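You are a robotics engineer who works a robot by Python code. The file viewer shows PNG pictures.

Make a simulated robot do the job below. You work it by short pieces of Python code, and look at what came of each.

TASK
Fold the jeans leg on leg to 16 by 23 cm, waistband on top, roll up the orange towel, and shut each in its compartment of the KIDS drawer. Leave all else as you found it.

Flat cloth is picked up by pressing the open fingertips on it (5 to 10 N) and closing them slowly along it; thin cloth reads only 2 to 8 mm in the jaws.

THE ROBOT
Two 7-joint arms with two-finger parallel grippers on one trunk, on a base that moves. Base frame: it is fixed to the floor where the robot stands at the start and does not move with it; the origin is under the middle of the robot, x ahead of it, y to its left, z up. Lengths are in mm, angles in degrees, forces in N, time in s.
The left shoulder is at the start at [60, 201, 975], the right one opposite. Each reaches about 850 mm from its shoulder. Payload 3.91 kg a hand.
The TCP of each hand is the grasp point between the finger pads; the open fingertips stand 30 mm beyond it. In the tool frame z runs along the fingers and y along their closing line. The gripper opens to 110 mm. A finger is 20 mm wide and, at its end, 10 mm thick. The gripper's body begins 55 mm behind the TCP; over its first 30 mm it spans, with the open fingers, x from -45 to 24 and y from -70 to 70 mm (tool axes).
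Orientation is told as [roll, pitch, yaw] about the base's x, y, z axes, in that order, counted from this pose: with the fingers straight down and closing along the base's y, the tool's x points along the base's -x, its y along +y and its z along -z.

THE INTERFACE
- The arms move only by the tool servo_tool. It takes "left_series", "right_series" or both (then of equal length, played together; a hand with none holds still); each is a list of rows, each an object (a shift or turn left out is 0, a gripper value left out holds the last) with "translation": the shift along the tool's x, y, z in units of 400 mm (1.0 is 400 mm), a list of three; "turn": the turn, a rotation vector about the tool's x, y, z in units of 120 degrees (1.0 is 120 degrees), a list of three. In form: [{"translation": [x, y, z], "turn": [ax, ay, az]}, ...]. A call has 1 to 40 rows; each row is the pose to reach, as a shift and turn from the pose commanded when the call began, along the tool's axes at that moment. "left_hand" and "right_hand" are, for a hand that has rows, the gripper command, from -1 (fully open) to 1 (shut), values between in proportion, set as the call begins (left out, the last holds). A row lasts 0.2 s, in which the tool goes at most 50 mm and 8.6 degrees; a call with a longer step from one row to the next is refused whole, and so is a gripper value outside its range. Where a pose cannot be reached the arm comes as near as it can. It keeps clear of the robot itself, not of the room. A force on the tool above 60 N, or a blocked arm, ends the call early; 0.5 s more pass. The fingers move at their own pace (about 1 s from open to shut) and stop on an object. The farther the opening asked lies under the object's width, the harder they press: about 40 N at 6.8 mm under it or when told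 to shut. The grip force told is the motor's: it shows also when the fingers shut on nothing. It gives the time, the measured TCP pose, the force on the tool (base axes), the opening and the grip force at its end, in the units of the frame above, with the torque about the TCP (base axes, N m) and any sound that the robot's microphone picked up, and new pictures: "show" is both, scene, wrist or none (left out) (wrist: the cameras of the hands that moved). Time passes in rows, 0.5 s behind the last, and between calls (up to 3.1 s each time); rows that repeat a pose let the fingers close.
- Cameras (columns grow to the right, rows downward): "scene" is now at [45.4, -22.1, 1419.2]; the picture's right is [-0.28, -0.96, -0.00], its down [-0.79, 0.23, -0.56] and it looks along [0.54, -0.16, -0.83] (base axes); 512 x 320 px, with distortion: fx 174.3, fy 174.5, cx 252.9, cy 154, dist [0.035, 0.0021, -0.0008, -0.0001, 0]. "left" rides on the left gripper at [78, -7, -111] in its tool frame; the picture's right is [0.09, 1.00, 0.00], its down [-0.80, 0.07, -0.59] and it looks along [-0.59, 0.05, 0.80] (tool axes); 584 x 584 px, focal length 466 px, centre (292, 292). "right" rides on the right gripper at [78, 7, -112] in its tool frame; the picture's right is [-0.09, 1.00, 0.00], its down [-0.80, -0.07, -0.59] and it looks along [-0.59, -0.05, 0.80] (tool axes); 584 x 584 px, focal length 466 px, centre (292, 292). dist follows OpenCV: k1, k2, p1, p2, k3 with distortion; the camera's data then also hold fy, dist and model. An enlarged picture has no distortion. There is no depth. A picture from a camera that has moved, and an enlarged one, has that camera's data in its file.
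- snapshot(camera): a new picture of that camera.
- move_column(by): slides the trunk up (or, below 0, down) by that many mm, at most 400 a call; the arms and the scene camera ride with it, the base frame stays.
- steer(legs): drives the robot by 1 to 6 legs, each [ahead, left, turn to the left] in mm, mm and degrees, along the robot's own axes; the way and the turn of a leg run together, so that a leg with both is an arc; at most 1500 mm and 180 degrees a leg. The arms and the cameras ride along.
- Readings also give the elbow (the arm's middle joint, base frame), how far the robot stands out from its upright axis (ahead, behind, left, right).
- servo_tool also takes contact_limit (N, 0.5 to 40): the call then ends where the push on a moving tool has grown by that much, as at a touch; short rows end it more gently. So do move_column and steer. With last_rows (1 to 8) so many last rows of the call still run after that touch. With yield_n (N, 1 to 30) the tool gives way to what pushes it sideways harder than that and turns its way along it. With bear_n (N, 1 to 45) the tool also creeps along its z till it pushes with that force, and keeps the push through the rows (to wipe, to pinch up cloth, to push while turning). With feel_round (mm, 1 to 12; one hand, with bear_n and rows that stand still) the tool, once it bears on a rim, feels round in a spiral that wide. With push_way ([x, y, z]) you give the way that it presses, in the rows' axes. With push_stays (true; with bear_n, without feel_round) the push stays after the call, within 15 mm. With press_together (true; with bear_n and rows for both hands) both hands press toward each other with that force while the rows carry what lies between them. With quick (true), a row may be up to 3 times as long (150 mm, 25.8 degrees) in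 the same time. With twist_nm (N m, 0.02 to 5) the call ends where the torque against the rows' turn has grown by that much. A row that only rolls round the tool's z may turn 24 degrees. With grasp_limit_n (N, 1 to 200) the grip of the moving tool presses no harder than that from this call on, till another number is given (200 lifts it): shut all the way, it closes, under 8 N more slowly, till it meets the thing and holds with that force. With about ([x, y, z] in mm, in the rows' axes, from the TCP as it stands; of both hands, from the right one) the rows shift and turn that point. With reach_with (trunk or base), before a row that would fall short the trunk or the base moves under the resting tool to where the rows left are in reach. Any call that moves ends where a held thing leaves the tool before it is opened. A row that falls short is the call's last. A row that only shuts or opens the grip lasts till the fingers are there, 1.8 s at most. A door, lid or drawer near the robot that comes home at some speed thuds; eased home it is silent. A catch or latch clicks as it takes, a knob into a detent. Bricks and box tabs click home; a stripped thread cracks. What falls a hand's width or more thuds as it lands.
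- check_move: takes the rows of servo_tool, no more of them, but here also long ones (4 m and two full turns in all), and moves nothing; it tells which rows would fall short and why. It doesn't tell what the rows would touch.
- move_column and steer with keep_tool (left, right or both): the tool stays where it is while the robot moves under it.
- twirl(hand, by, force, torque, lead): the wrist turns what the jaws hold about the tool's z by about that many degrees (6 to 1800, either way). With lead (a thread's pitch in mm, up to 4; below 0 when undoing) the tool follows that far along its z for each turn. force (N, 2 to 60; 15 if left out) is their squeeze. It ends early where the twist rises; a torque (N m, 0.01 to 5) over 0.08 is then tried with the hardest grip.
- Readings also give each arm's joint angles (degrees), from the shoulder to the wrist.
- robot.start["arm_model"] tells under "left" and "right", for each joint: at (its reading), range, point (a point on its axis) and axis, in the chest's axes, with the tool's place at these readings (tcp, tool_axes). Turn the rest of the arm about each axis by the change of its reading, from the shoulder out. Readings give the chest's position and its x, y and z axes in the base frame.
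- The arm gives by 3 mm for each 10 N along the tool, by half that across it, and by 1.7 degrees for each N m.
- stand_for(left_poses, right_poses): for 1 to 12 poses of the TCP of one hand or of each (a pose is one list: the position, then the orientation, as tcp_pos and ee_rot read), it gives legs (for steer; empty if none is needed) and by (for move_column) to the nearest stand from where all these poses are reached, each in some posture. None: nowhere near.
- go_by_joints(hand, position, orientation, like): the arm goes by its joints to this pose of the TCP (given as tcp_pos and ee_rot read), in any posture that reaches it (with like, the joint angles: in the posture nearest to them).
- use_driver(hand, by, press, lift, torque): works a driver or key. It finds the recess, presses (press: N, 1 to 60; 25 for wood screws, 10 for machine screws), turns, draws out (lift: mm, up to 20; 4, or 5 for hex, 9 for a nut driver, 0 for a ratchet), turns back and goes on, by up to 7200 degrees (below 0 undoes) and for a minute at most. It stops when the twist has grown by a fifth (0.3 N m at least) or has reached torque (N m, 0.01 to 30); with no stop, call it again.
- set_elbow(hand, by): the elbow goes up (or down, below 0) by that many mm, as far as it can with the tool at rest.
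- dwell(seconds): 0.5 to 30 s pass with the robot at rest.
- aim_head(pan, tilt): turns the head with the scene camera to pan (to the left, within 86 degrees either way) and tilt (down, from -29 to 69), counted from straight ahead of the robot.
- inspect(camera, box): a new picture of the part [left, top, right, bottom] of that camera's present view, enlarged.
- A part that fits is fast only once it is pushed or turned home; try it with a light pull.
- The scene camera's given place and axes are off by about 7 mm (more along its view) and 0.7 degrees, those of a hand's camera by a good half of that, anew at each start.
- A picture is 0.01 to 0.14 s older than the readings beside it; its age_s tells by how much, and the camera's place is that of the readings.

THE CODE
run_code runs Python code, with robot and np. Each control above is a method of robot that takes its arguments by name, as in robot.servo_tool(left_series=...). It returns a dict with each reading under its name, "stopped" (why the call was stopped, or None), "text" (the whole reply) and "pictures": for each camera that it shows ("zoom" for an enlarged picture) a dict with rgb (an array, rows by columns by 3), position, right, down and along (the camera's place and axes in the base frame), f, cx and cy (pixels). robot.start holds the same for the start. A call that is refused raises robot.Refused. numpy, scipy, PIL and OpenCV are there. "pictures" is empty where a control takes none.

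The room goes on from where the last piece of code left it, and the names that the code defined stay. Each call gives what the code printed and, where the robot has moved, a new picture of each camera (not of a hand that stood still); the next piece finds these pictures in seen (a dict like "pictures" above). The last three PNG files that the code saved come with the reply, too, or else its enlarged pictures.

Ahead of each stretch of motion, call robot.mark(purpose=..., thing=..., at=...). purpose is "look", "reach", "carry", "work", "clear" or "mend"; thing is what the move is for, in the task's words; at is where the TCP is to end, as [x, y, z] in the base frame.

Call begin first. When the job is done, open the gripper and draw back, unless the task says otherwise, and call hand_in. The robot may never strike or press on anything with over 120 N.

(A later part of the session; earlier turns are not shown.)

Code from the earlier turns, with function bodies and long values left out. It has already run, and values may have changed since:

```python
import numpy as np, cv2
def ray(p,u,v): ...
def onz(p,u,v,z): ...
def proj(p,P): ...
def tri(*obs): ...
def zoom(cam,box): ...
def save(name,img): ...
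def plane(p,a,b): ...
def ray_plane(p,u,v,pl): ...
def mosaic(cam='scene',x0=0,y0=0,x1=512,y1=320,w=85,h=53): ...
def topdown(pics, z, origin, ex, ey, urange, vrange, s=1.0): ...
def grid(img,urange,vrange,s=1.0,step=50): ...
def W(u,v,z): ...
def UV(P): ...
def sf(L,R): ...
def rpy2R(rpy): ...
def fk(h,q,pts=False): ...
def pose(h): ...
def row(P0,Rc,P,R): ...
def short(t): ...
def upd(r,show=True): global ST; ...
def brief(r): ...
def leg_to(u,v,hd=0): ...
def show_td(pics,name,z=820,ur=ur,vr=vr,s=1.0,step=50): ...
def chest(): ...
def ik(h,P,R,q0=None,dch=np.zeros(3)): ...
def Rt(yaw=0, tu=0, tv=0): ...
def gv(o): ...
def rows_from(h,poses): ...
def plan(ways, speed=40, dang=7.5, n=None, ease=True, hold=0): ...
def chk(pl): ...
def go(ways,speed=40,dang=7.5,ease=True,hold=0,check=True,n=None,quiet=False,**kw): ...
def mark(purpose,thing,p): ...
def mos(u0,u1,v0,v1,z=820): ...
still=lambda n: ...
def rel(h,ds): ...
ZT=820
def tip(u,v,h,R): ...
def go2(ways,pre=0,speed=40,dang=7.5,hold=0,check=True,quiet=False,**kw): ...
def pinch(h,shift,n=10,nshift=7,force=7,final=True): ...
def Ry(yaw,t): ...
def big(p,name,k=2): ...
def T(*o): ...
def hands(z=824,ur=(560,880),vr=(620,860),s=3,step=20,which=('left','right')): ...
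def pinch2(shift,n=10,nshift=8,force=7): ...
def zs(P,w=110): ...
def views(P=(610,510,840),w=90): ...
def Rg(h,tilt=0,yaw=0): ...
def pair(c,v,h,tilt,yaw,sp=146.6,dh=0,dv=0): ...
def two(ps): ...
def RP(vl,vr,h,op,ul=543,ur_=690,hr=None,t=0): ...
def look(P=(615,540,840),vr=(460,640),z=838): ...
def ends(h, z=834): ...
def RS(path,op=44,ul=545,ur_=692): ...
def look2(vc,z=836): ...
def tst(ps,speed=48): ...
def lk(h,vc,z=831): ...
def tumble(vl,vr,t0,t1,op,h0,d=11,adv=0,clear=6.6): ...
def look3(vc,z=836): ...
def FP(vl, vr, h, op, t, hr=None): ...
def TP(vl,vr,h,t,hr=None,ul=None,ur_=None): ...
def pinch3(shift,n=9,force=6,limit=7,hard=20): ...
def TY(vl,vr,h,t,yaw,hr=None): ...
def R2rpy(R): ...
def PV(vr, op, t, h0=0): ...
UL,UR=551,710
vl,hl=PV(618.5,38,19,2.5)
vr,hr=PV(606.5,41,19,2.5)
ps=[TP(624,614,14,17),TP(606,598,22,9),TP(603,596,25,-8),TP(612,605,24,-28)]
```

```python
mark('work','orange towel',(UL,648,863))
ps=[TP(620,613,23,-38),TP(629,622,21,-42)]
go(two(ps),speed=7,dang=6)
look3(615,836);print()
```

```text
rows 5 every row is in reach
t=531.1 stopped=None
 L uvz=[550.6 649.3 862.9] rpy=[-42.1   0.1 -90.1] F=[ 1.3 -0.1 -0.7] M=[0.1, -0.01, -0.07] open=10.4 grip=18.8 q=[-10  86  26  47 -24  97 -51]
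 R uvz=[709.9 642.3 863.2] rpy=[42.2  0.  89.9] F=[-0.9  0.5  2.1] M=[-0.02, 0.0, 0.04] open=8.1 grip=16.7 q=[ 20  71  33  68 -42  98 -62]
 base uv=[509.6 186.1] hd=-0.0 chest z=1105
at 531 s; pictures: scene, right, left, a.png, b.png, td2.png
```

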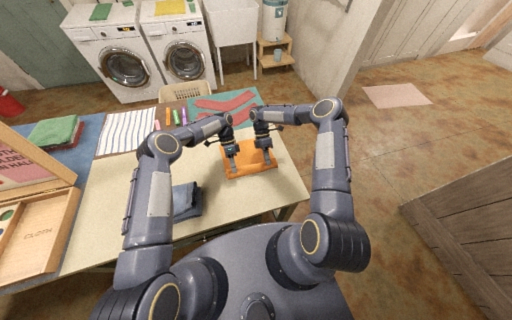

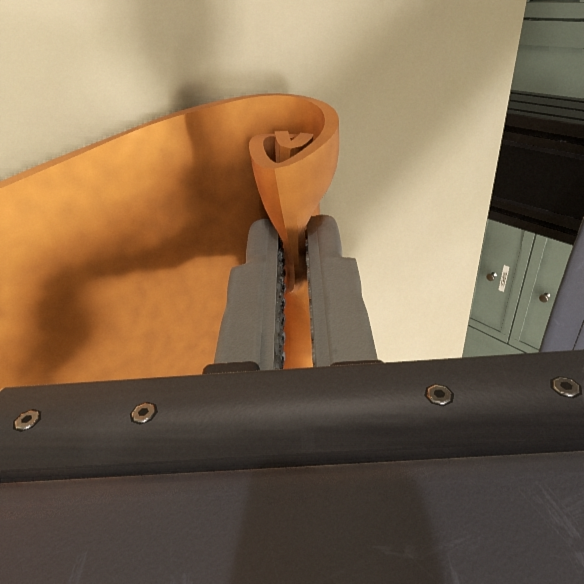

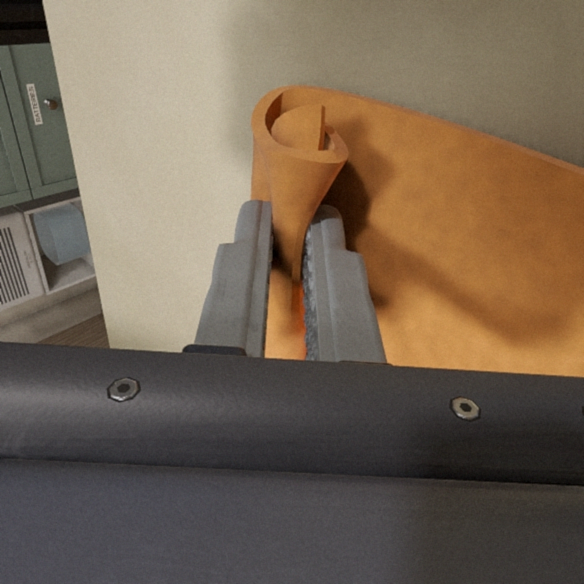

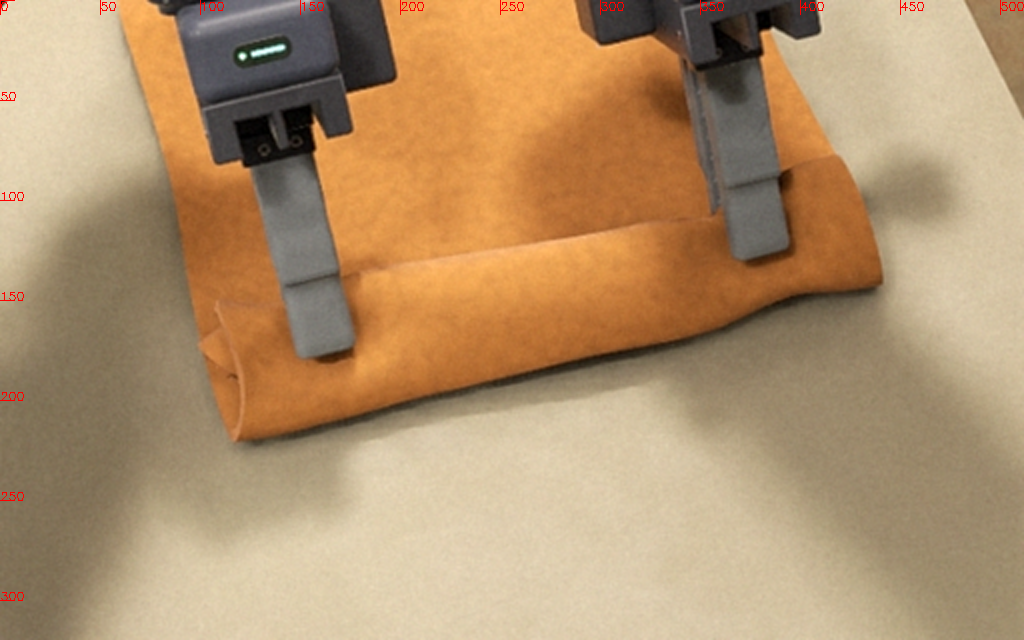

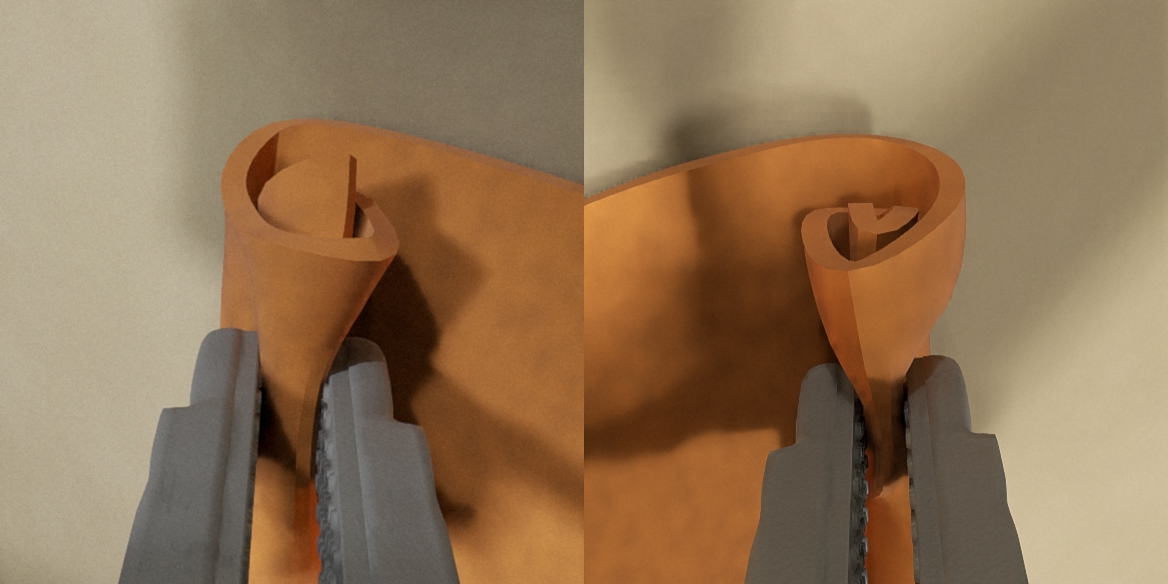

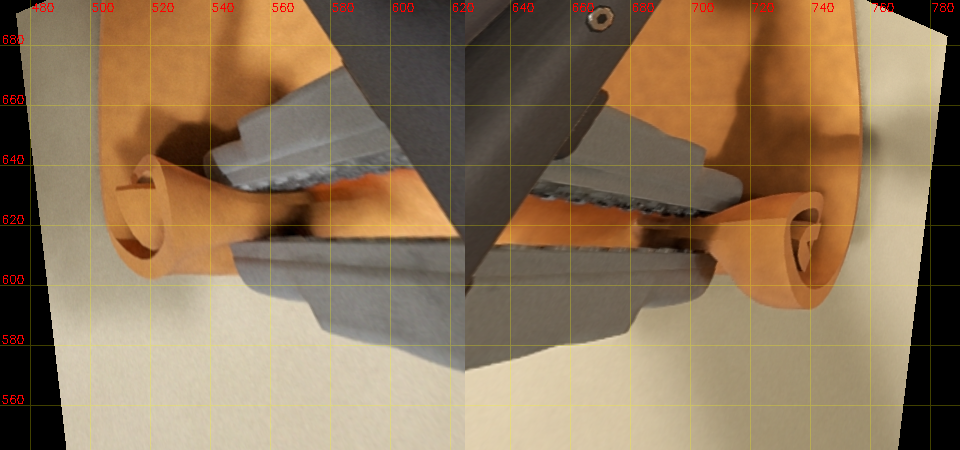

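```python
def RQ(vl,vr,h,op,t,hr=None):
    c,s=np.cos(np.radians(t)),np.sin(np.radians(t))
    return TP(vl+c*op/2,vr+c*op/2,h+s*op/2,t,hr=(h if hr is None else hr)+s*op/2)
mark('work','orange towel',(UL,655,866))
go(two([TP(633,627,22,-22)]),speed=8,dang=8,quiet=True)
go(two([RQ(629,624,24,38,-15)]),n=2,ease=False,hold=2,left_hand=gv(38),right_hand=gv(38),grasp_limit_n=200)
look3(625,836);print()
```

```text
rows 4 every row is in reach
rows 4 every row is in reach
t=533.4 stopped=None
 L uvz=[551.1 654.8 868.1] rpy=[-15.   -0.2 -89.9] F=[ 0.2 -0.1  0. ] M=[0.04, 0.02, 0.01] open=38.0 grip=0.0 q=[-12  70  22  74 -35  66 -41]
 R uvz=[710.  650.8 867.9] rpy=[14.7 -0.1 90.2] F=[-0.1  0.   0.7] M=[-0.04, 0.01, 0.02] open=37.7 grip=0.0 q=[ 25  58  36  91 -54  69 -53]
 base uv=[509.6 186.1] hd=-0.0 chest z=1104
at 533 s; pictures: scene, right, left, a.png, b.png, td2.png
```

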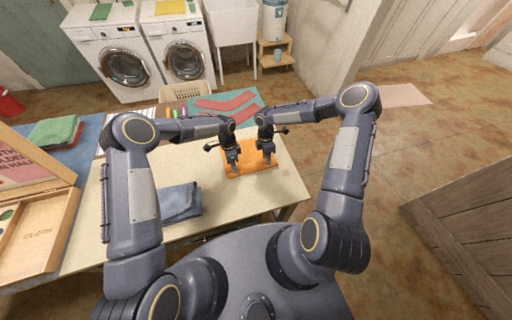

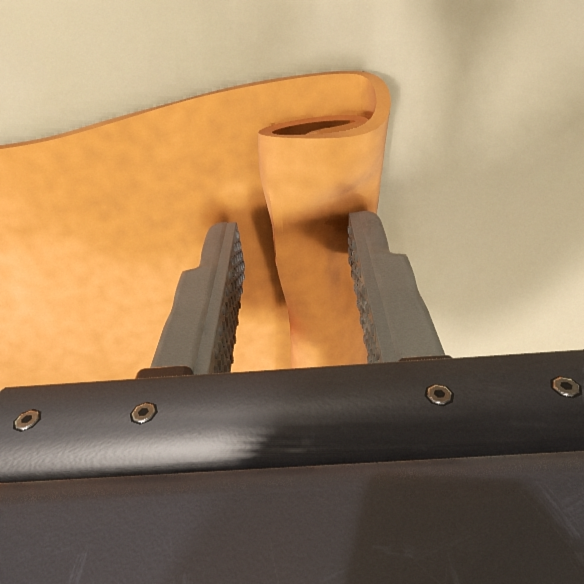

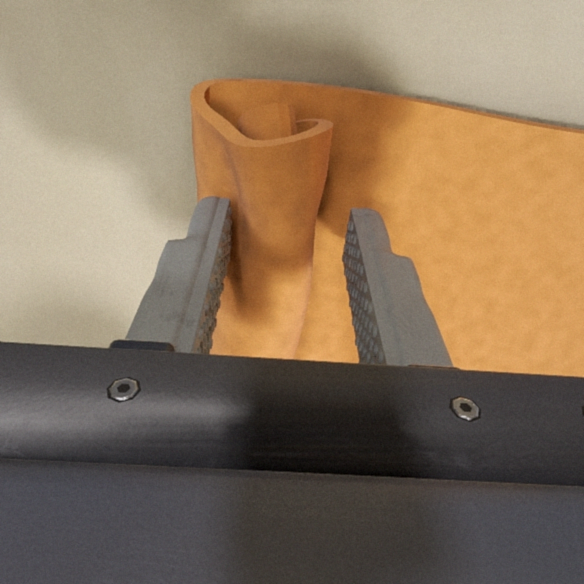

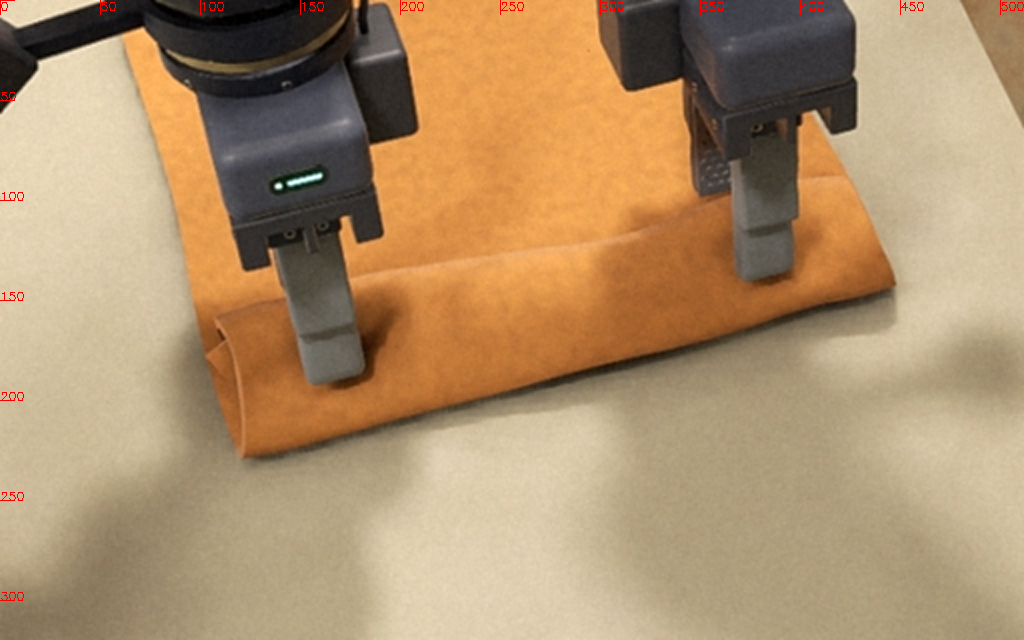

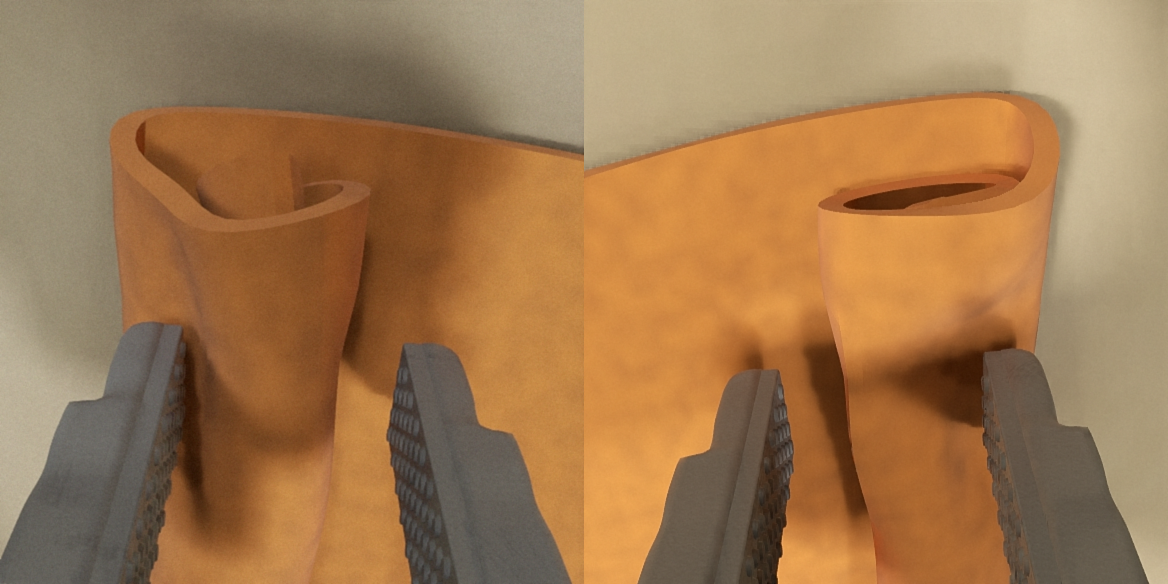

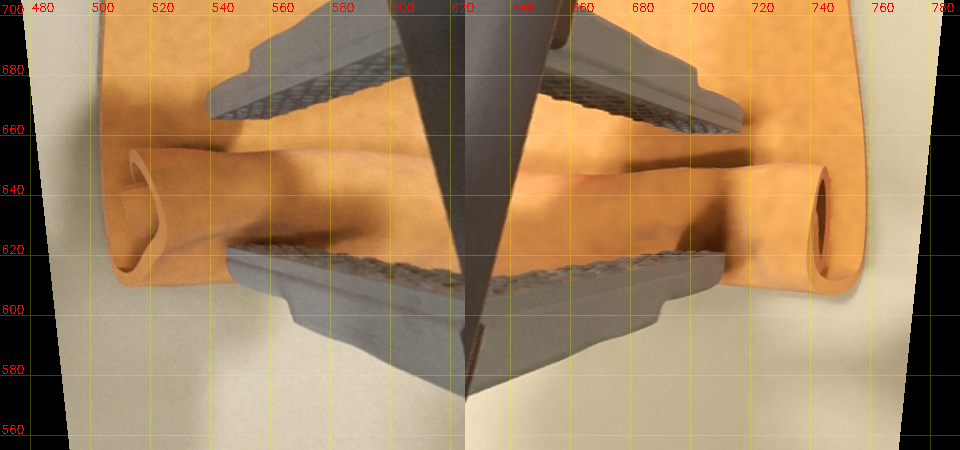

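```python
c=zoom('left',[180,55,340,215]);b=zoom('right',[245,45,405,205]);save('b.png',np.hstack([c['rgb'],b['rgb']]))
a=zs((625,740,825),190);big(a,'a.png')
a=zs((530,630,835),35);big(a,'c.png')
```

```text
at 533 s; pictures: b.png, a.png, c.png
```

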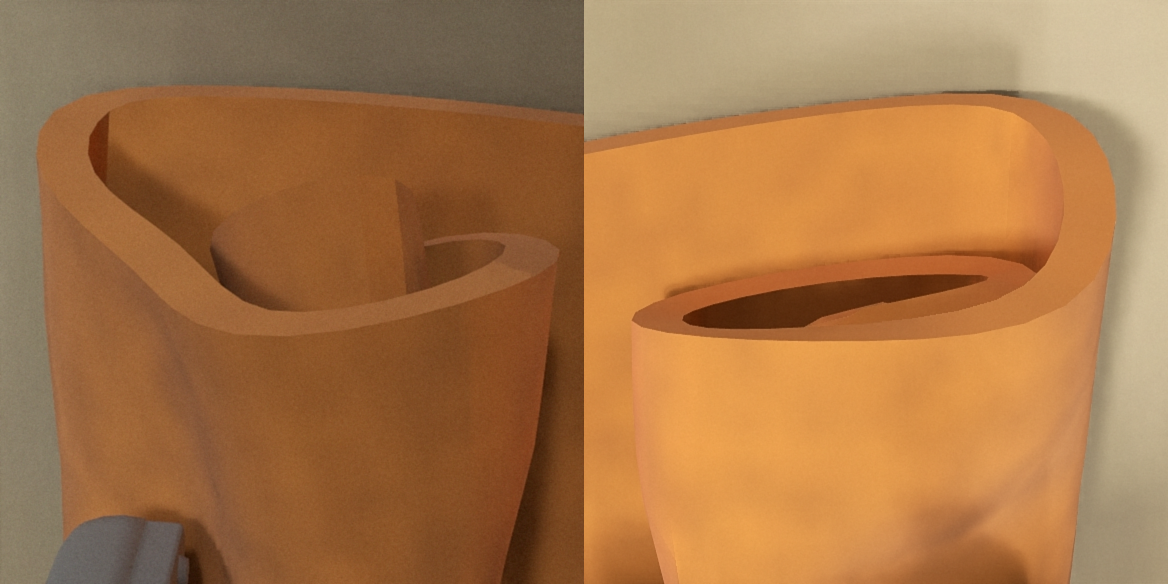

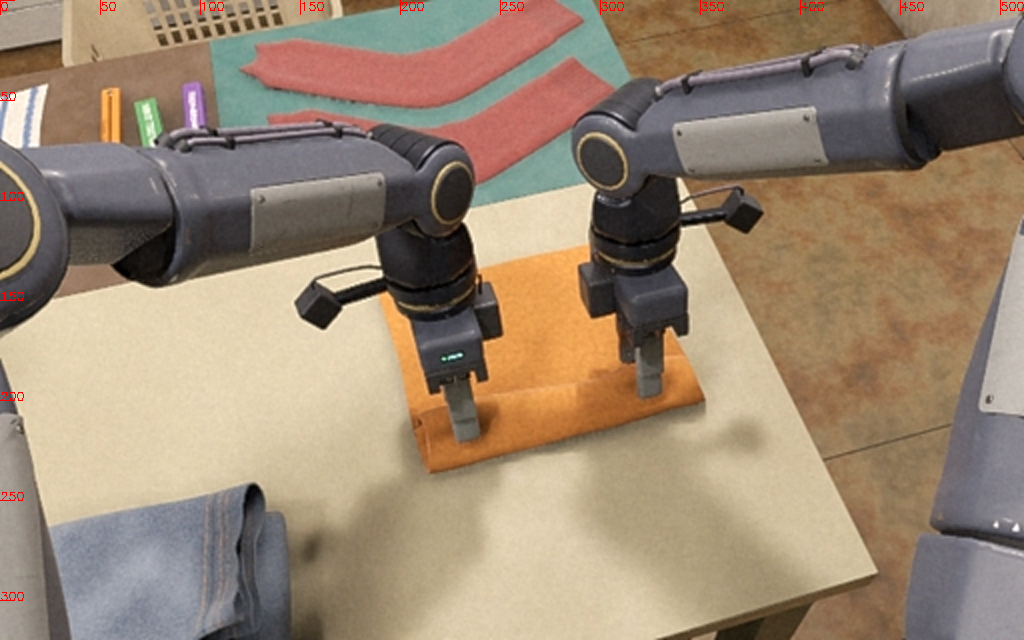

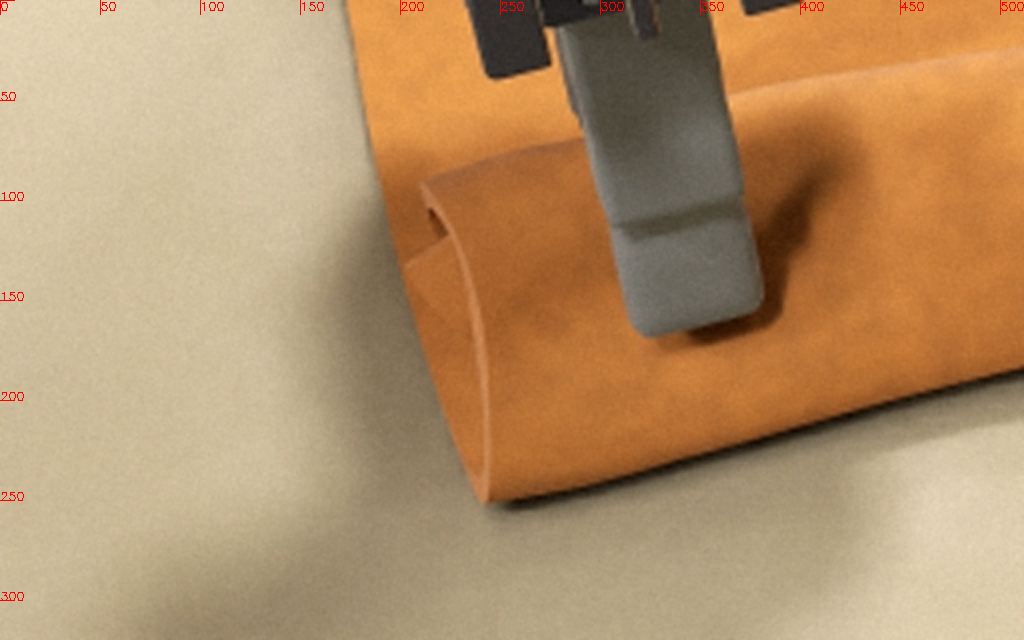

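```python
mark('work','orange towel',(UL,684,874))
go(two([RQ(643,639,26,38,-12),RQ(659,655,28,38,-8)]),speed=6)
look3(645,837);print()
```

```text
rows 6 every row is in reach
t=535.0 stopped=None
 L uvz=[551.1 682.6 874.8] rpy=[ -8.1   0.3 -89.9] F=[ 0.3 -0.2  0.1] M=[0.04, 0.03, 0.0] open=38.0 grip=0.1 q=[-14  69  20  73 -38  63 -40]
 R uvz=[710.1 677.8 874.7] rpy=[ 8.2  0.2 90.2] F=[-0.1 -0.1  0.1] M=[-0.01, -0.01, 0.02] open=37.7 grip=0.1 q=[ 24  56  36  90 -56  65 -52]
 base uv=[509.6 186.1] hd=-0.0 chest z=1104
at 535 s; pictures: scene, right, left, a.png, b.png, td2.png
```

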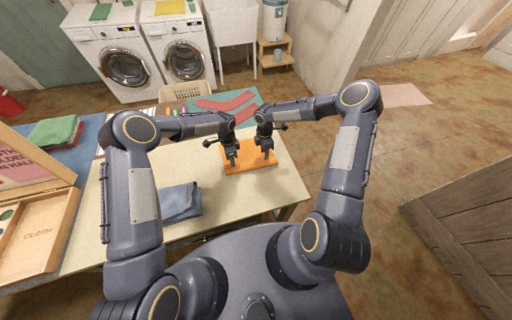

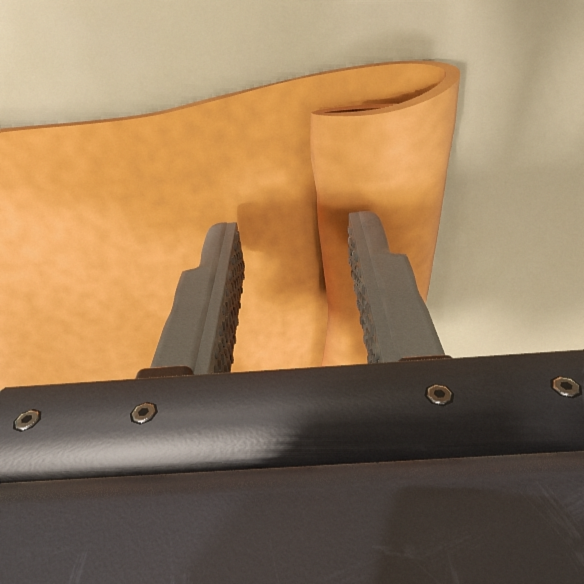

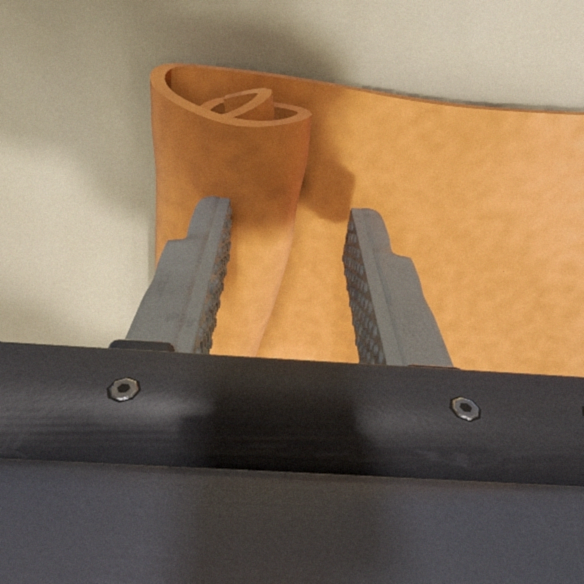

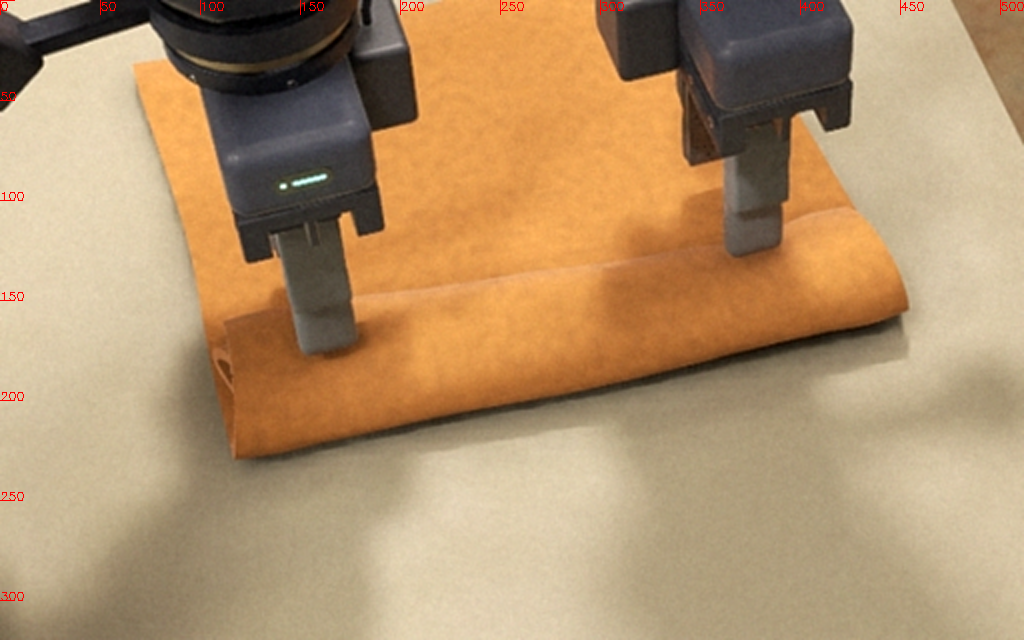

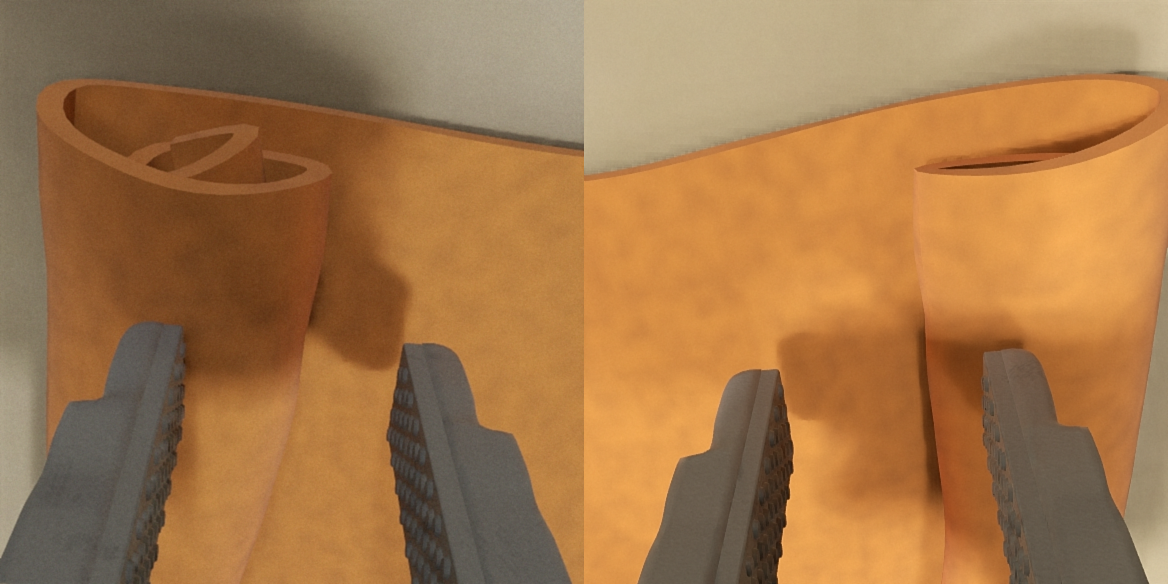

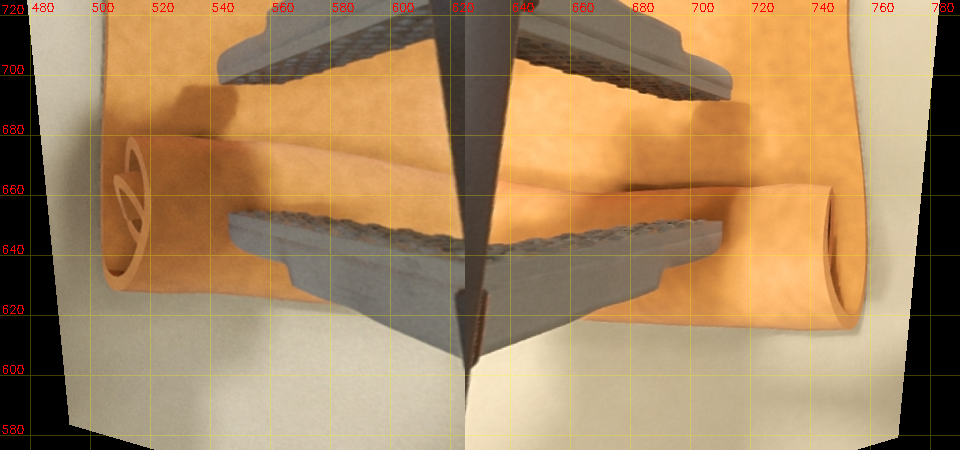

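```python
UL,UR=556,704
mark('reach','orange towel',(UR,608,875))
go({'right':[tip(710,673,38,Rg('right',-6)),tip(707,645,43,Rg('right',-3)),tip(UR,608,38,Rg('right',0)),tip(UR,607,25,Rg('right',0))]},speed=22,right_hand=gv(16),quiet=True)
mark('reach','orange towel',(UL,618,875))
go({'left':[tip(551,678,38,Rg('left',-6)),tip(554,652,44,Rg('left',-3)),tip(UL,618,39,Rg('left',0)),tip(UL,617,25,Rg('left',0))]},speed=22,left_hand=gv(16))
look3(640,837);print()
```

```text
rows 6 every row is in reach
rows 6 every row is in reach
t=538.2 stopped=None
 L uvz=[555.3 616.1 874.6] rpy=[  0.4  -0.2 -90.1] F=[-0.1  0.3 -0.1] M=[-0.02, 0.05, 0.01] open=15.9 grip=0.0 q=[-20  61  16  94 -46  46 -23]
 R uvz=[703.6 607.  875.1] rpy=[-0.1  0.1 89.8] F=[-0.2 -0.5  0.1] M=[-0.01, -0.06, 0.01] open=15.7 grip=0.1 q=[ 26  47  34 113 -67  49 -35]
 base uv=[509.6 186.1] hd=-0.0 chest z=1104
at 538 s; pictures: scene, right, left, a.png, b.png, td2.png
```

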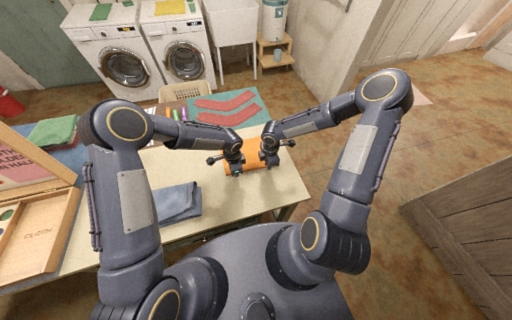

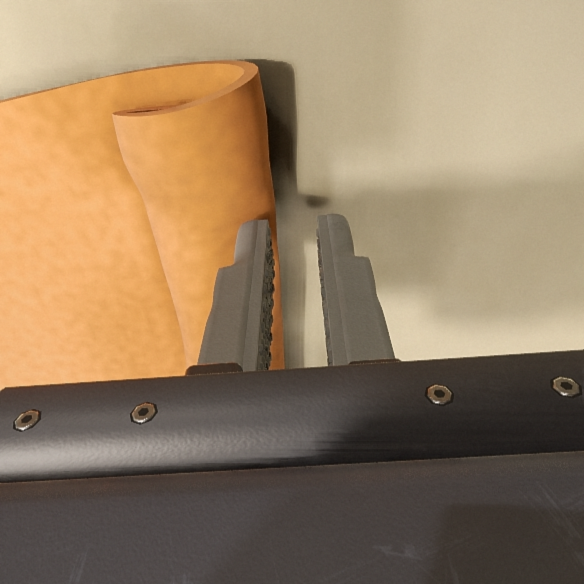

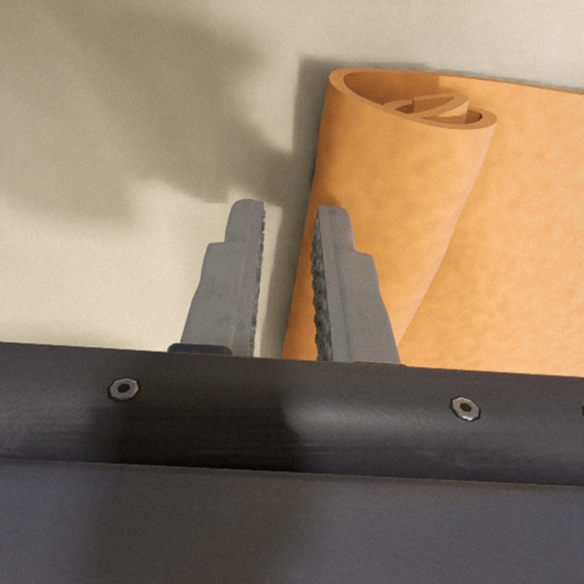

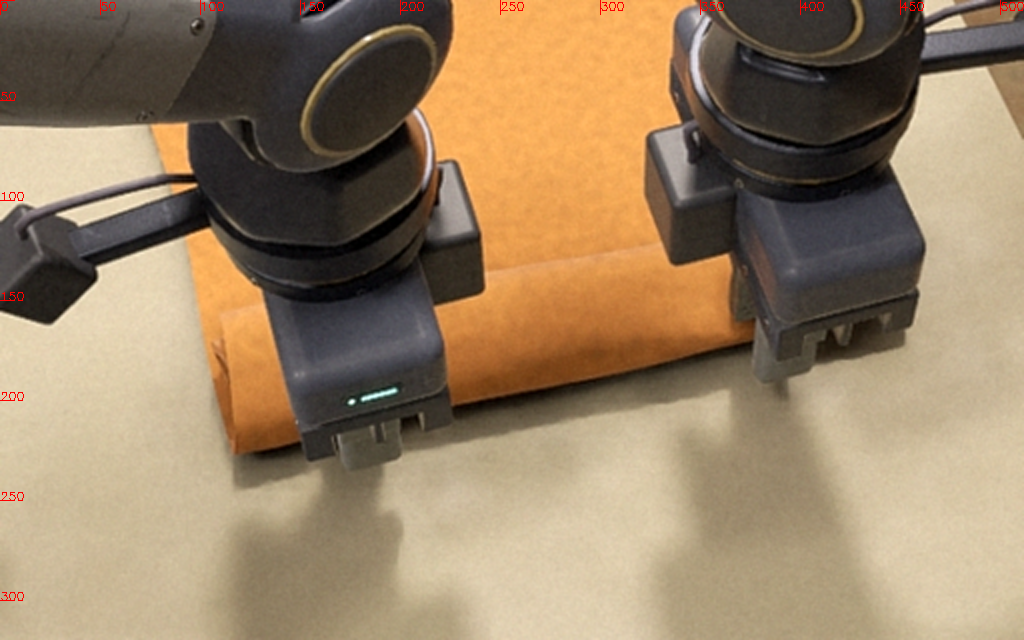

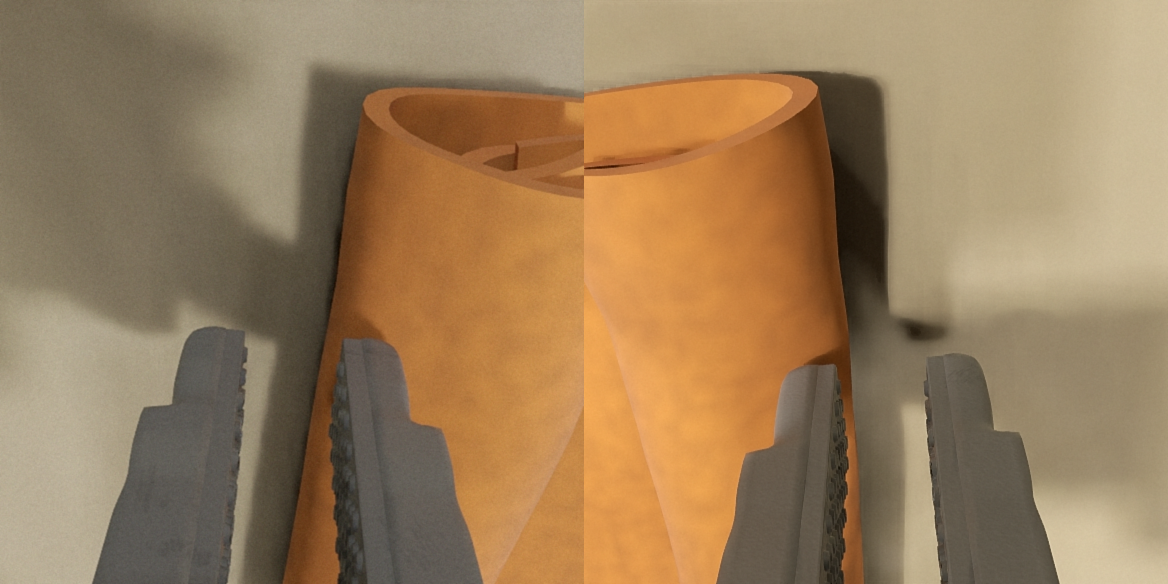

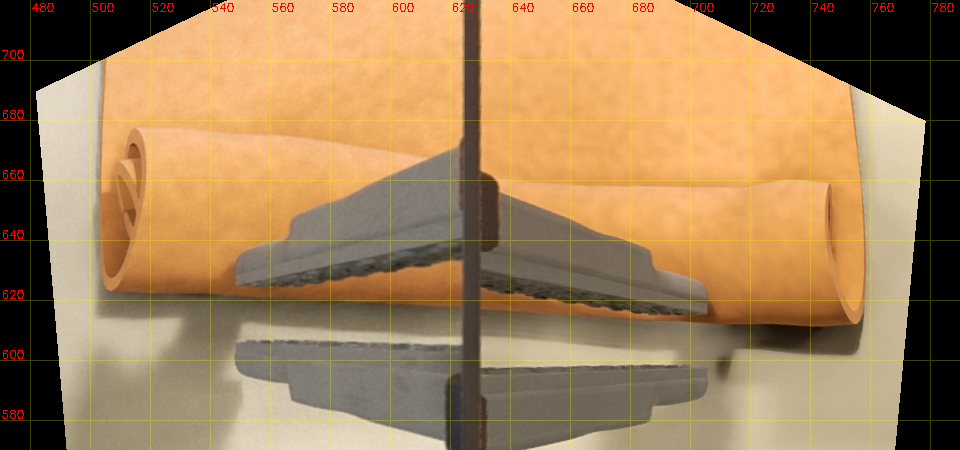

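```python
mark('work','orange towel',(UL,668,875))
ps=[TP(622,616,33,0,hr=23),TP(635,627,33,0,hr=22),TP(641,637,25,0,hr=22),TP(654,651,25,0,hr=22.5),TP(668,665,25.5,0,hr=23.5)]
go(two(ps),speed=7)
look3(655,837);print()
```

```text
rows 10 every row is in reach
t=540.6 stopped=None
 L uvz=[556.4 668.1 875. ] rpy=[ -0.3   0.  -90.1] F=[ 0.3 -0.2  0.2] M=[0.05, 0.03, 0.01] open=15.9 grip=0.0 q=[-17  65  17  83 -44  53 -31]
 R uvz=[704.1 664.5 873.2] rpy=[-0.1 -0.4 89.8] F=[-0.2 -0.5  0. ] M=[0.01, -0.03, 0.0] open=15.7 grip=0.1 q=[ 25  52  34 100 -63  54 -44]
 base uv=[509.6 186.1] hd=-0.0 chest z=1104
at 541 s; pictures: scene, right, left, a.png, b.png, td2.png
```

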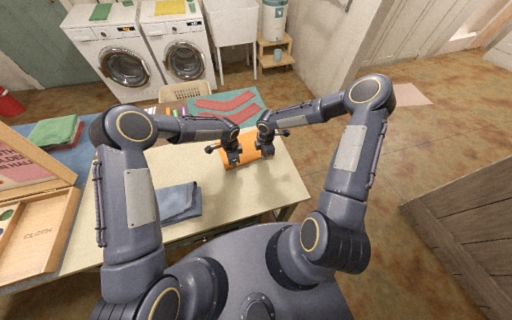

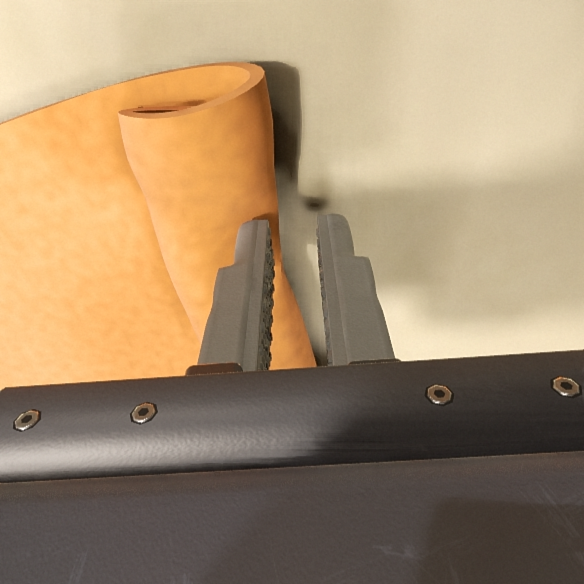

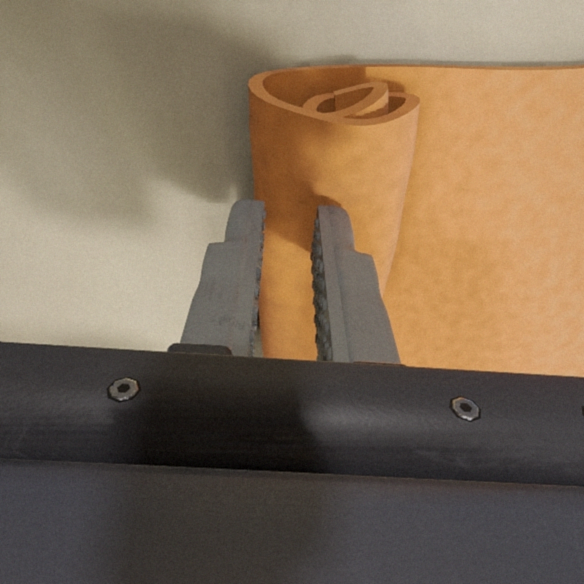

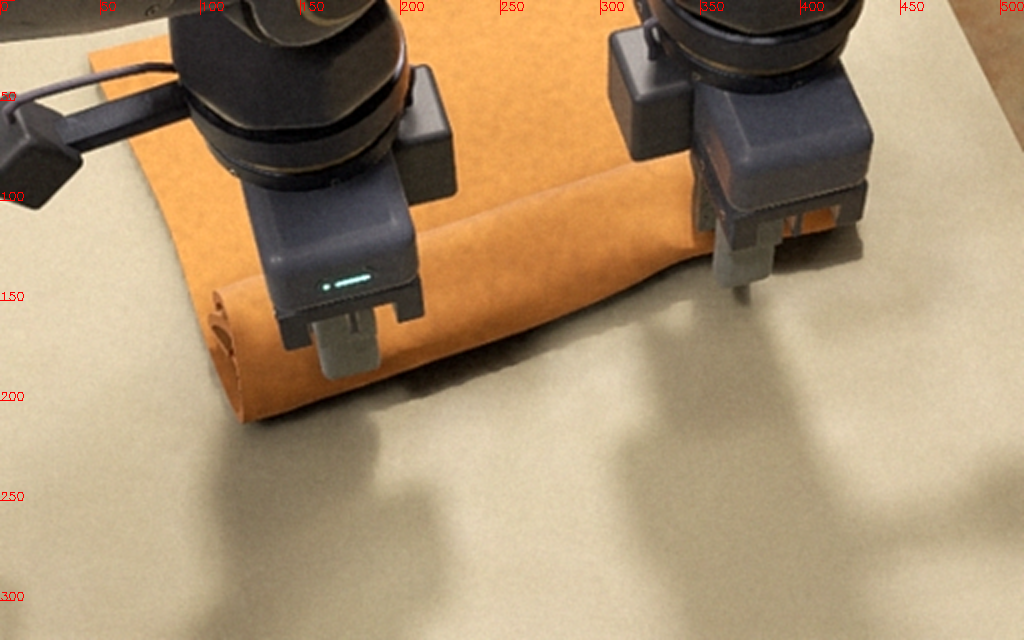

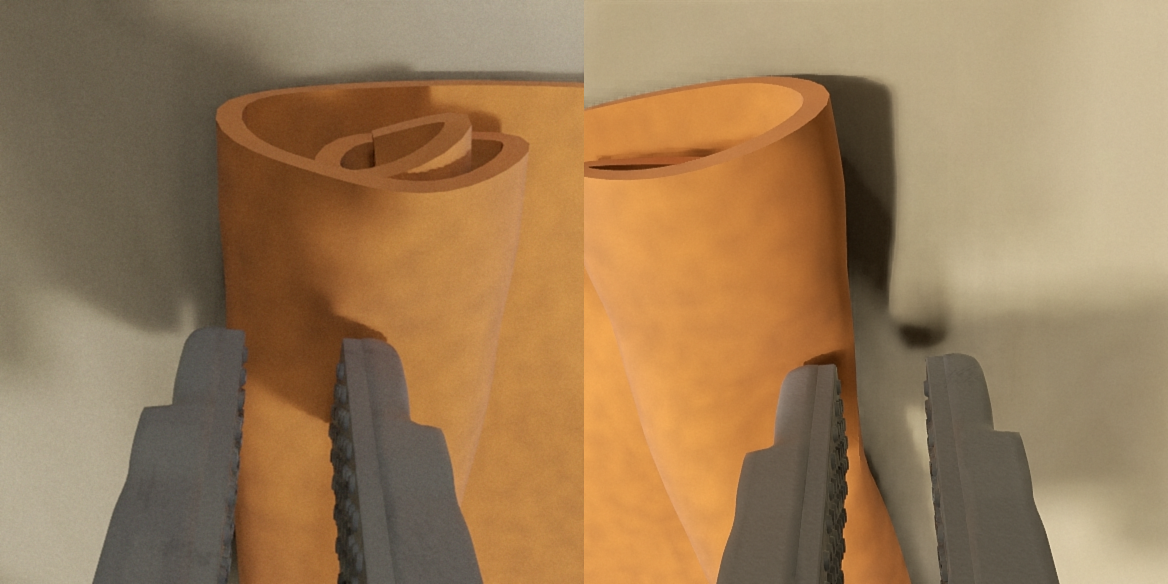

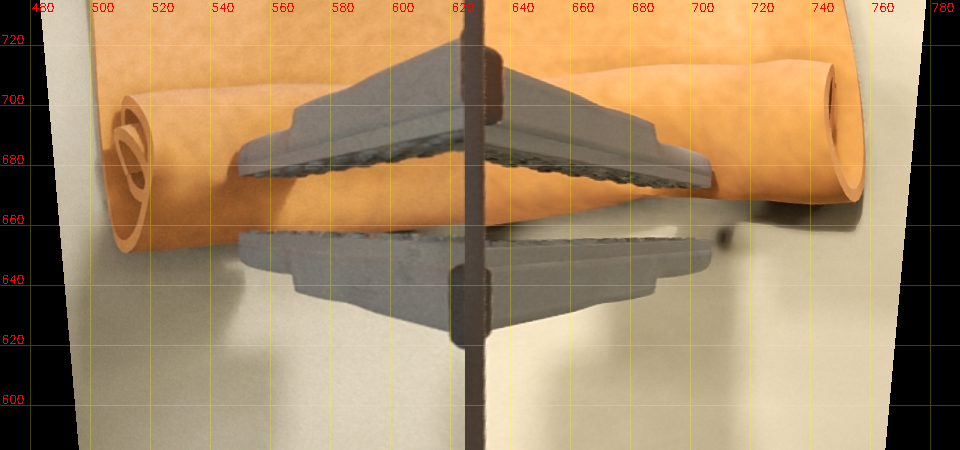

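```python
UL,UR=552,708
mark('reach','orange towel',(UL,728,885))
ps=[TP(668,665,36,0,hr=35,ul=556,ur_=704),TP(692,695,43,-4,ul=554,ur_=706),TP(724,733,36,-9)]
go(two(ps),speed=20,left_hand=gv(5),right_hand=gv(5))
look3(700,836)
a=zs((625,760,825),190);big(a,'a.png')
```

```text
rows 6 every row is in reach
t=542.3 stopped=None
 L uvz=[551.5 728.9 886.1] rpy=[ -8.9   0.1 -90. ] F=[ 0.1  0.2 -0.3] M=[0.01, 0.04, 0.01] open=4.1 grip=0.0 q=[-14  74  21  59 -37  71 -46]
 R uvz=[707.7 737.5 886.2] rpy=[ 9.1  0.1 90.2] F=[-0.1 -0.3  0.2] M=[0.0, -0.04, 0.0] open=5.5 grip=0.1 q=[ 20  62  36  73 -54  74 -59]
 base uv=[509.6 186.1] hd=-0.1 chest z=1106
at 542 s; pictures: scene, right, left, b.png, td2.png, a.png
```

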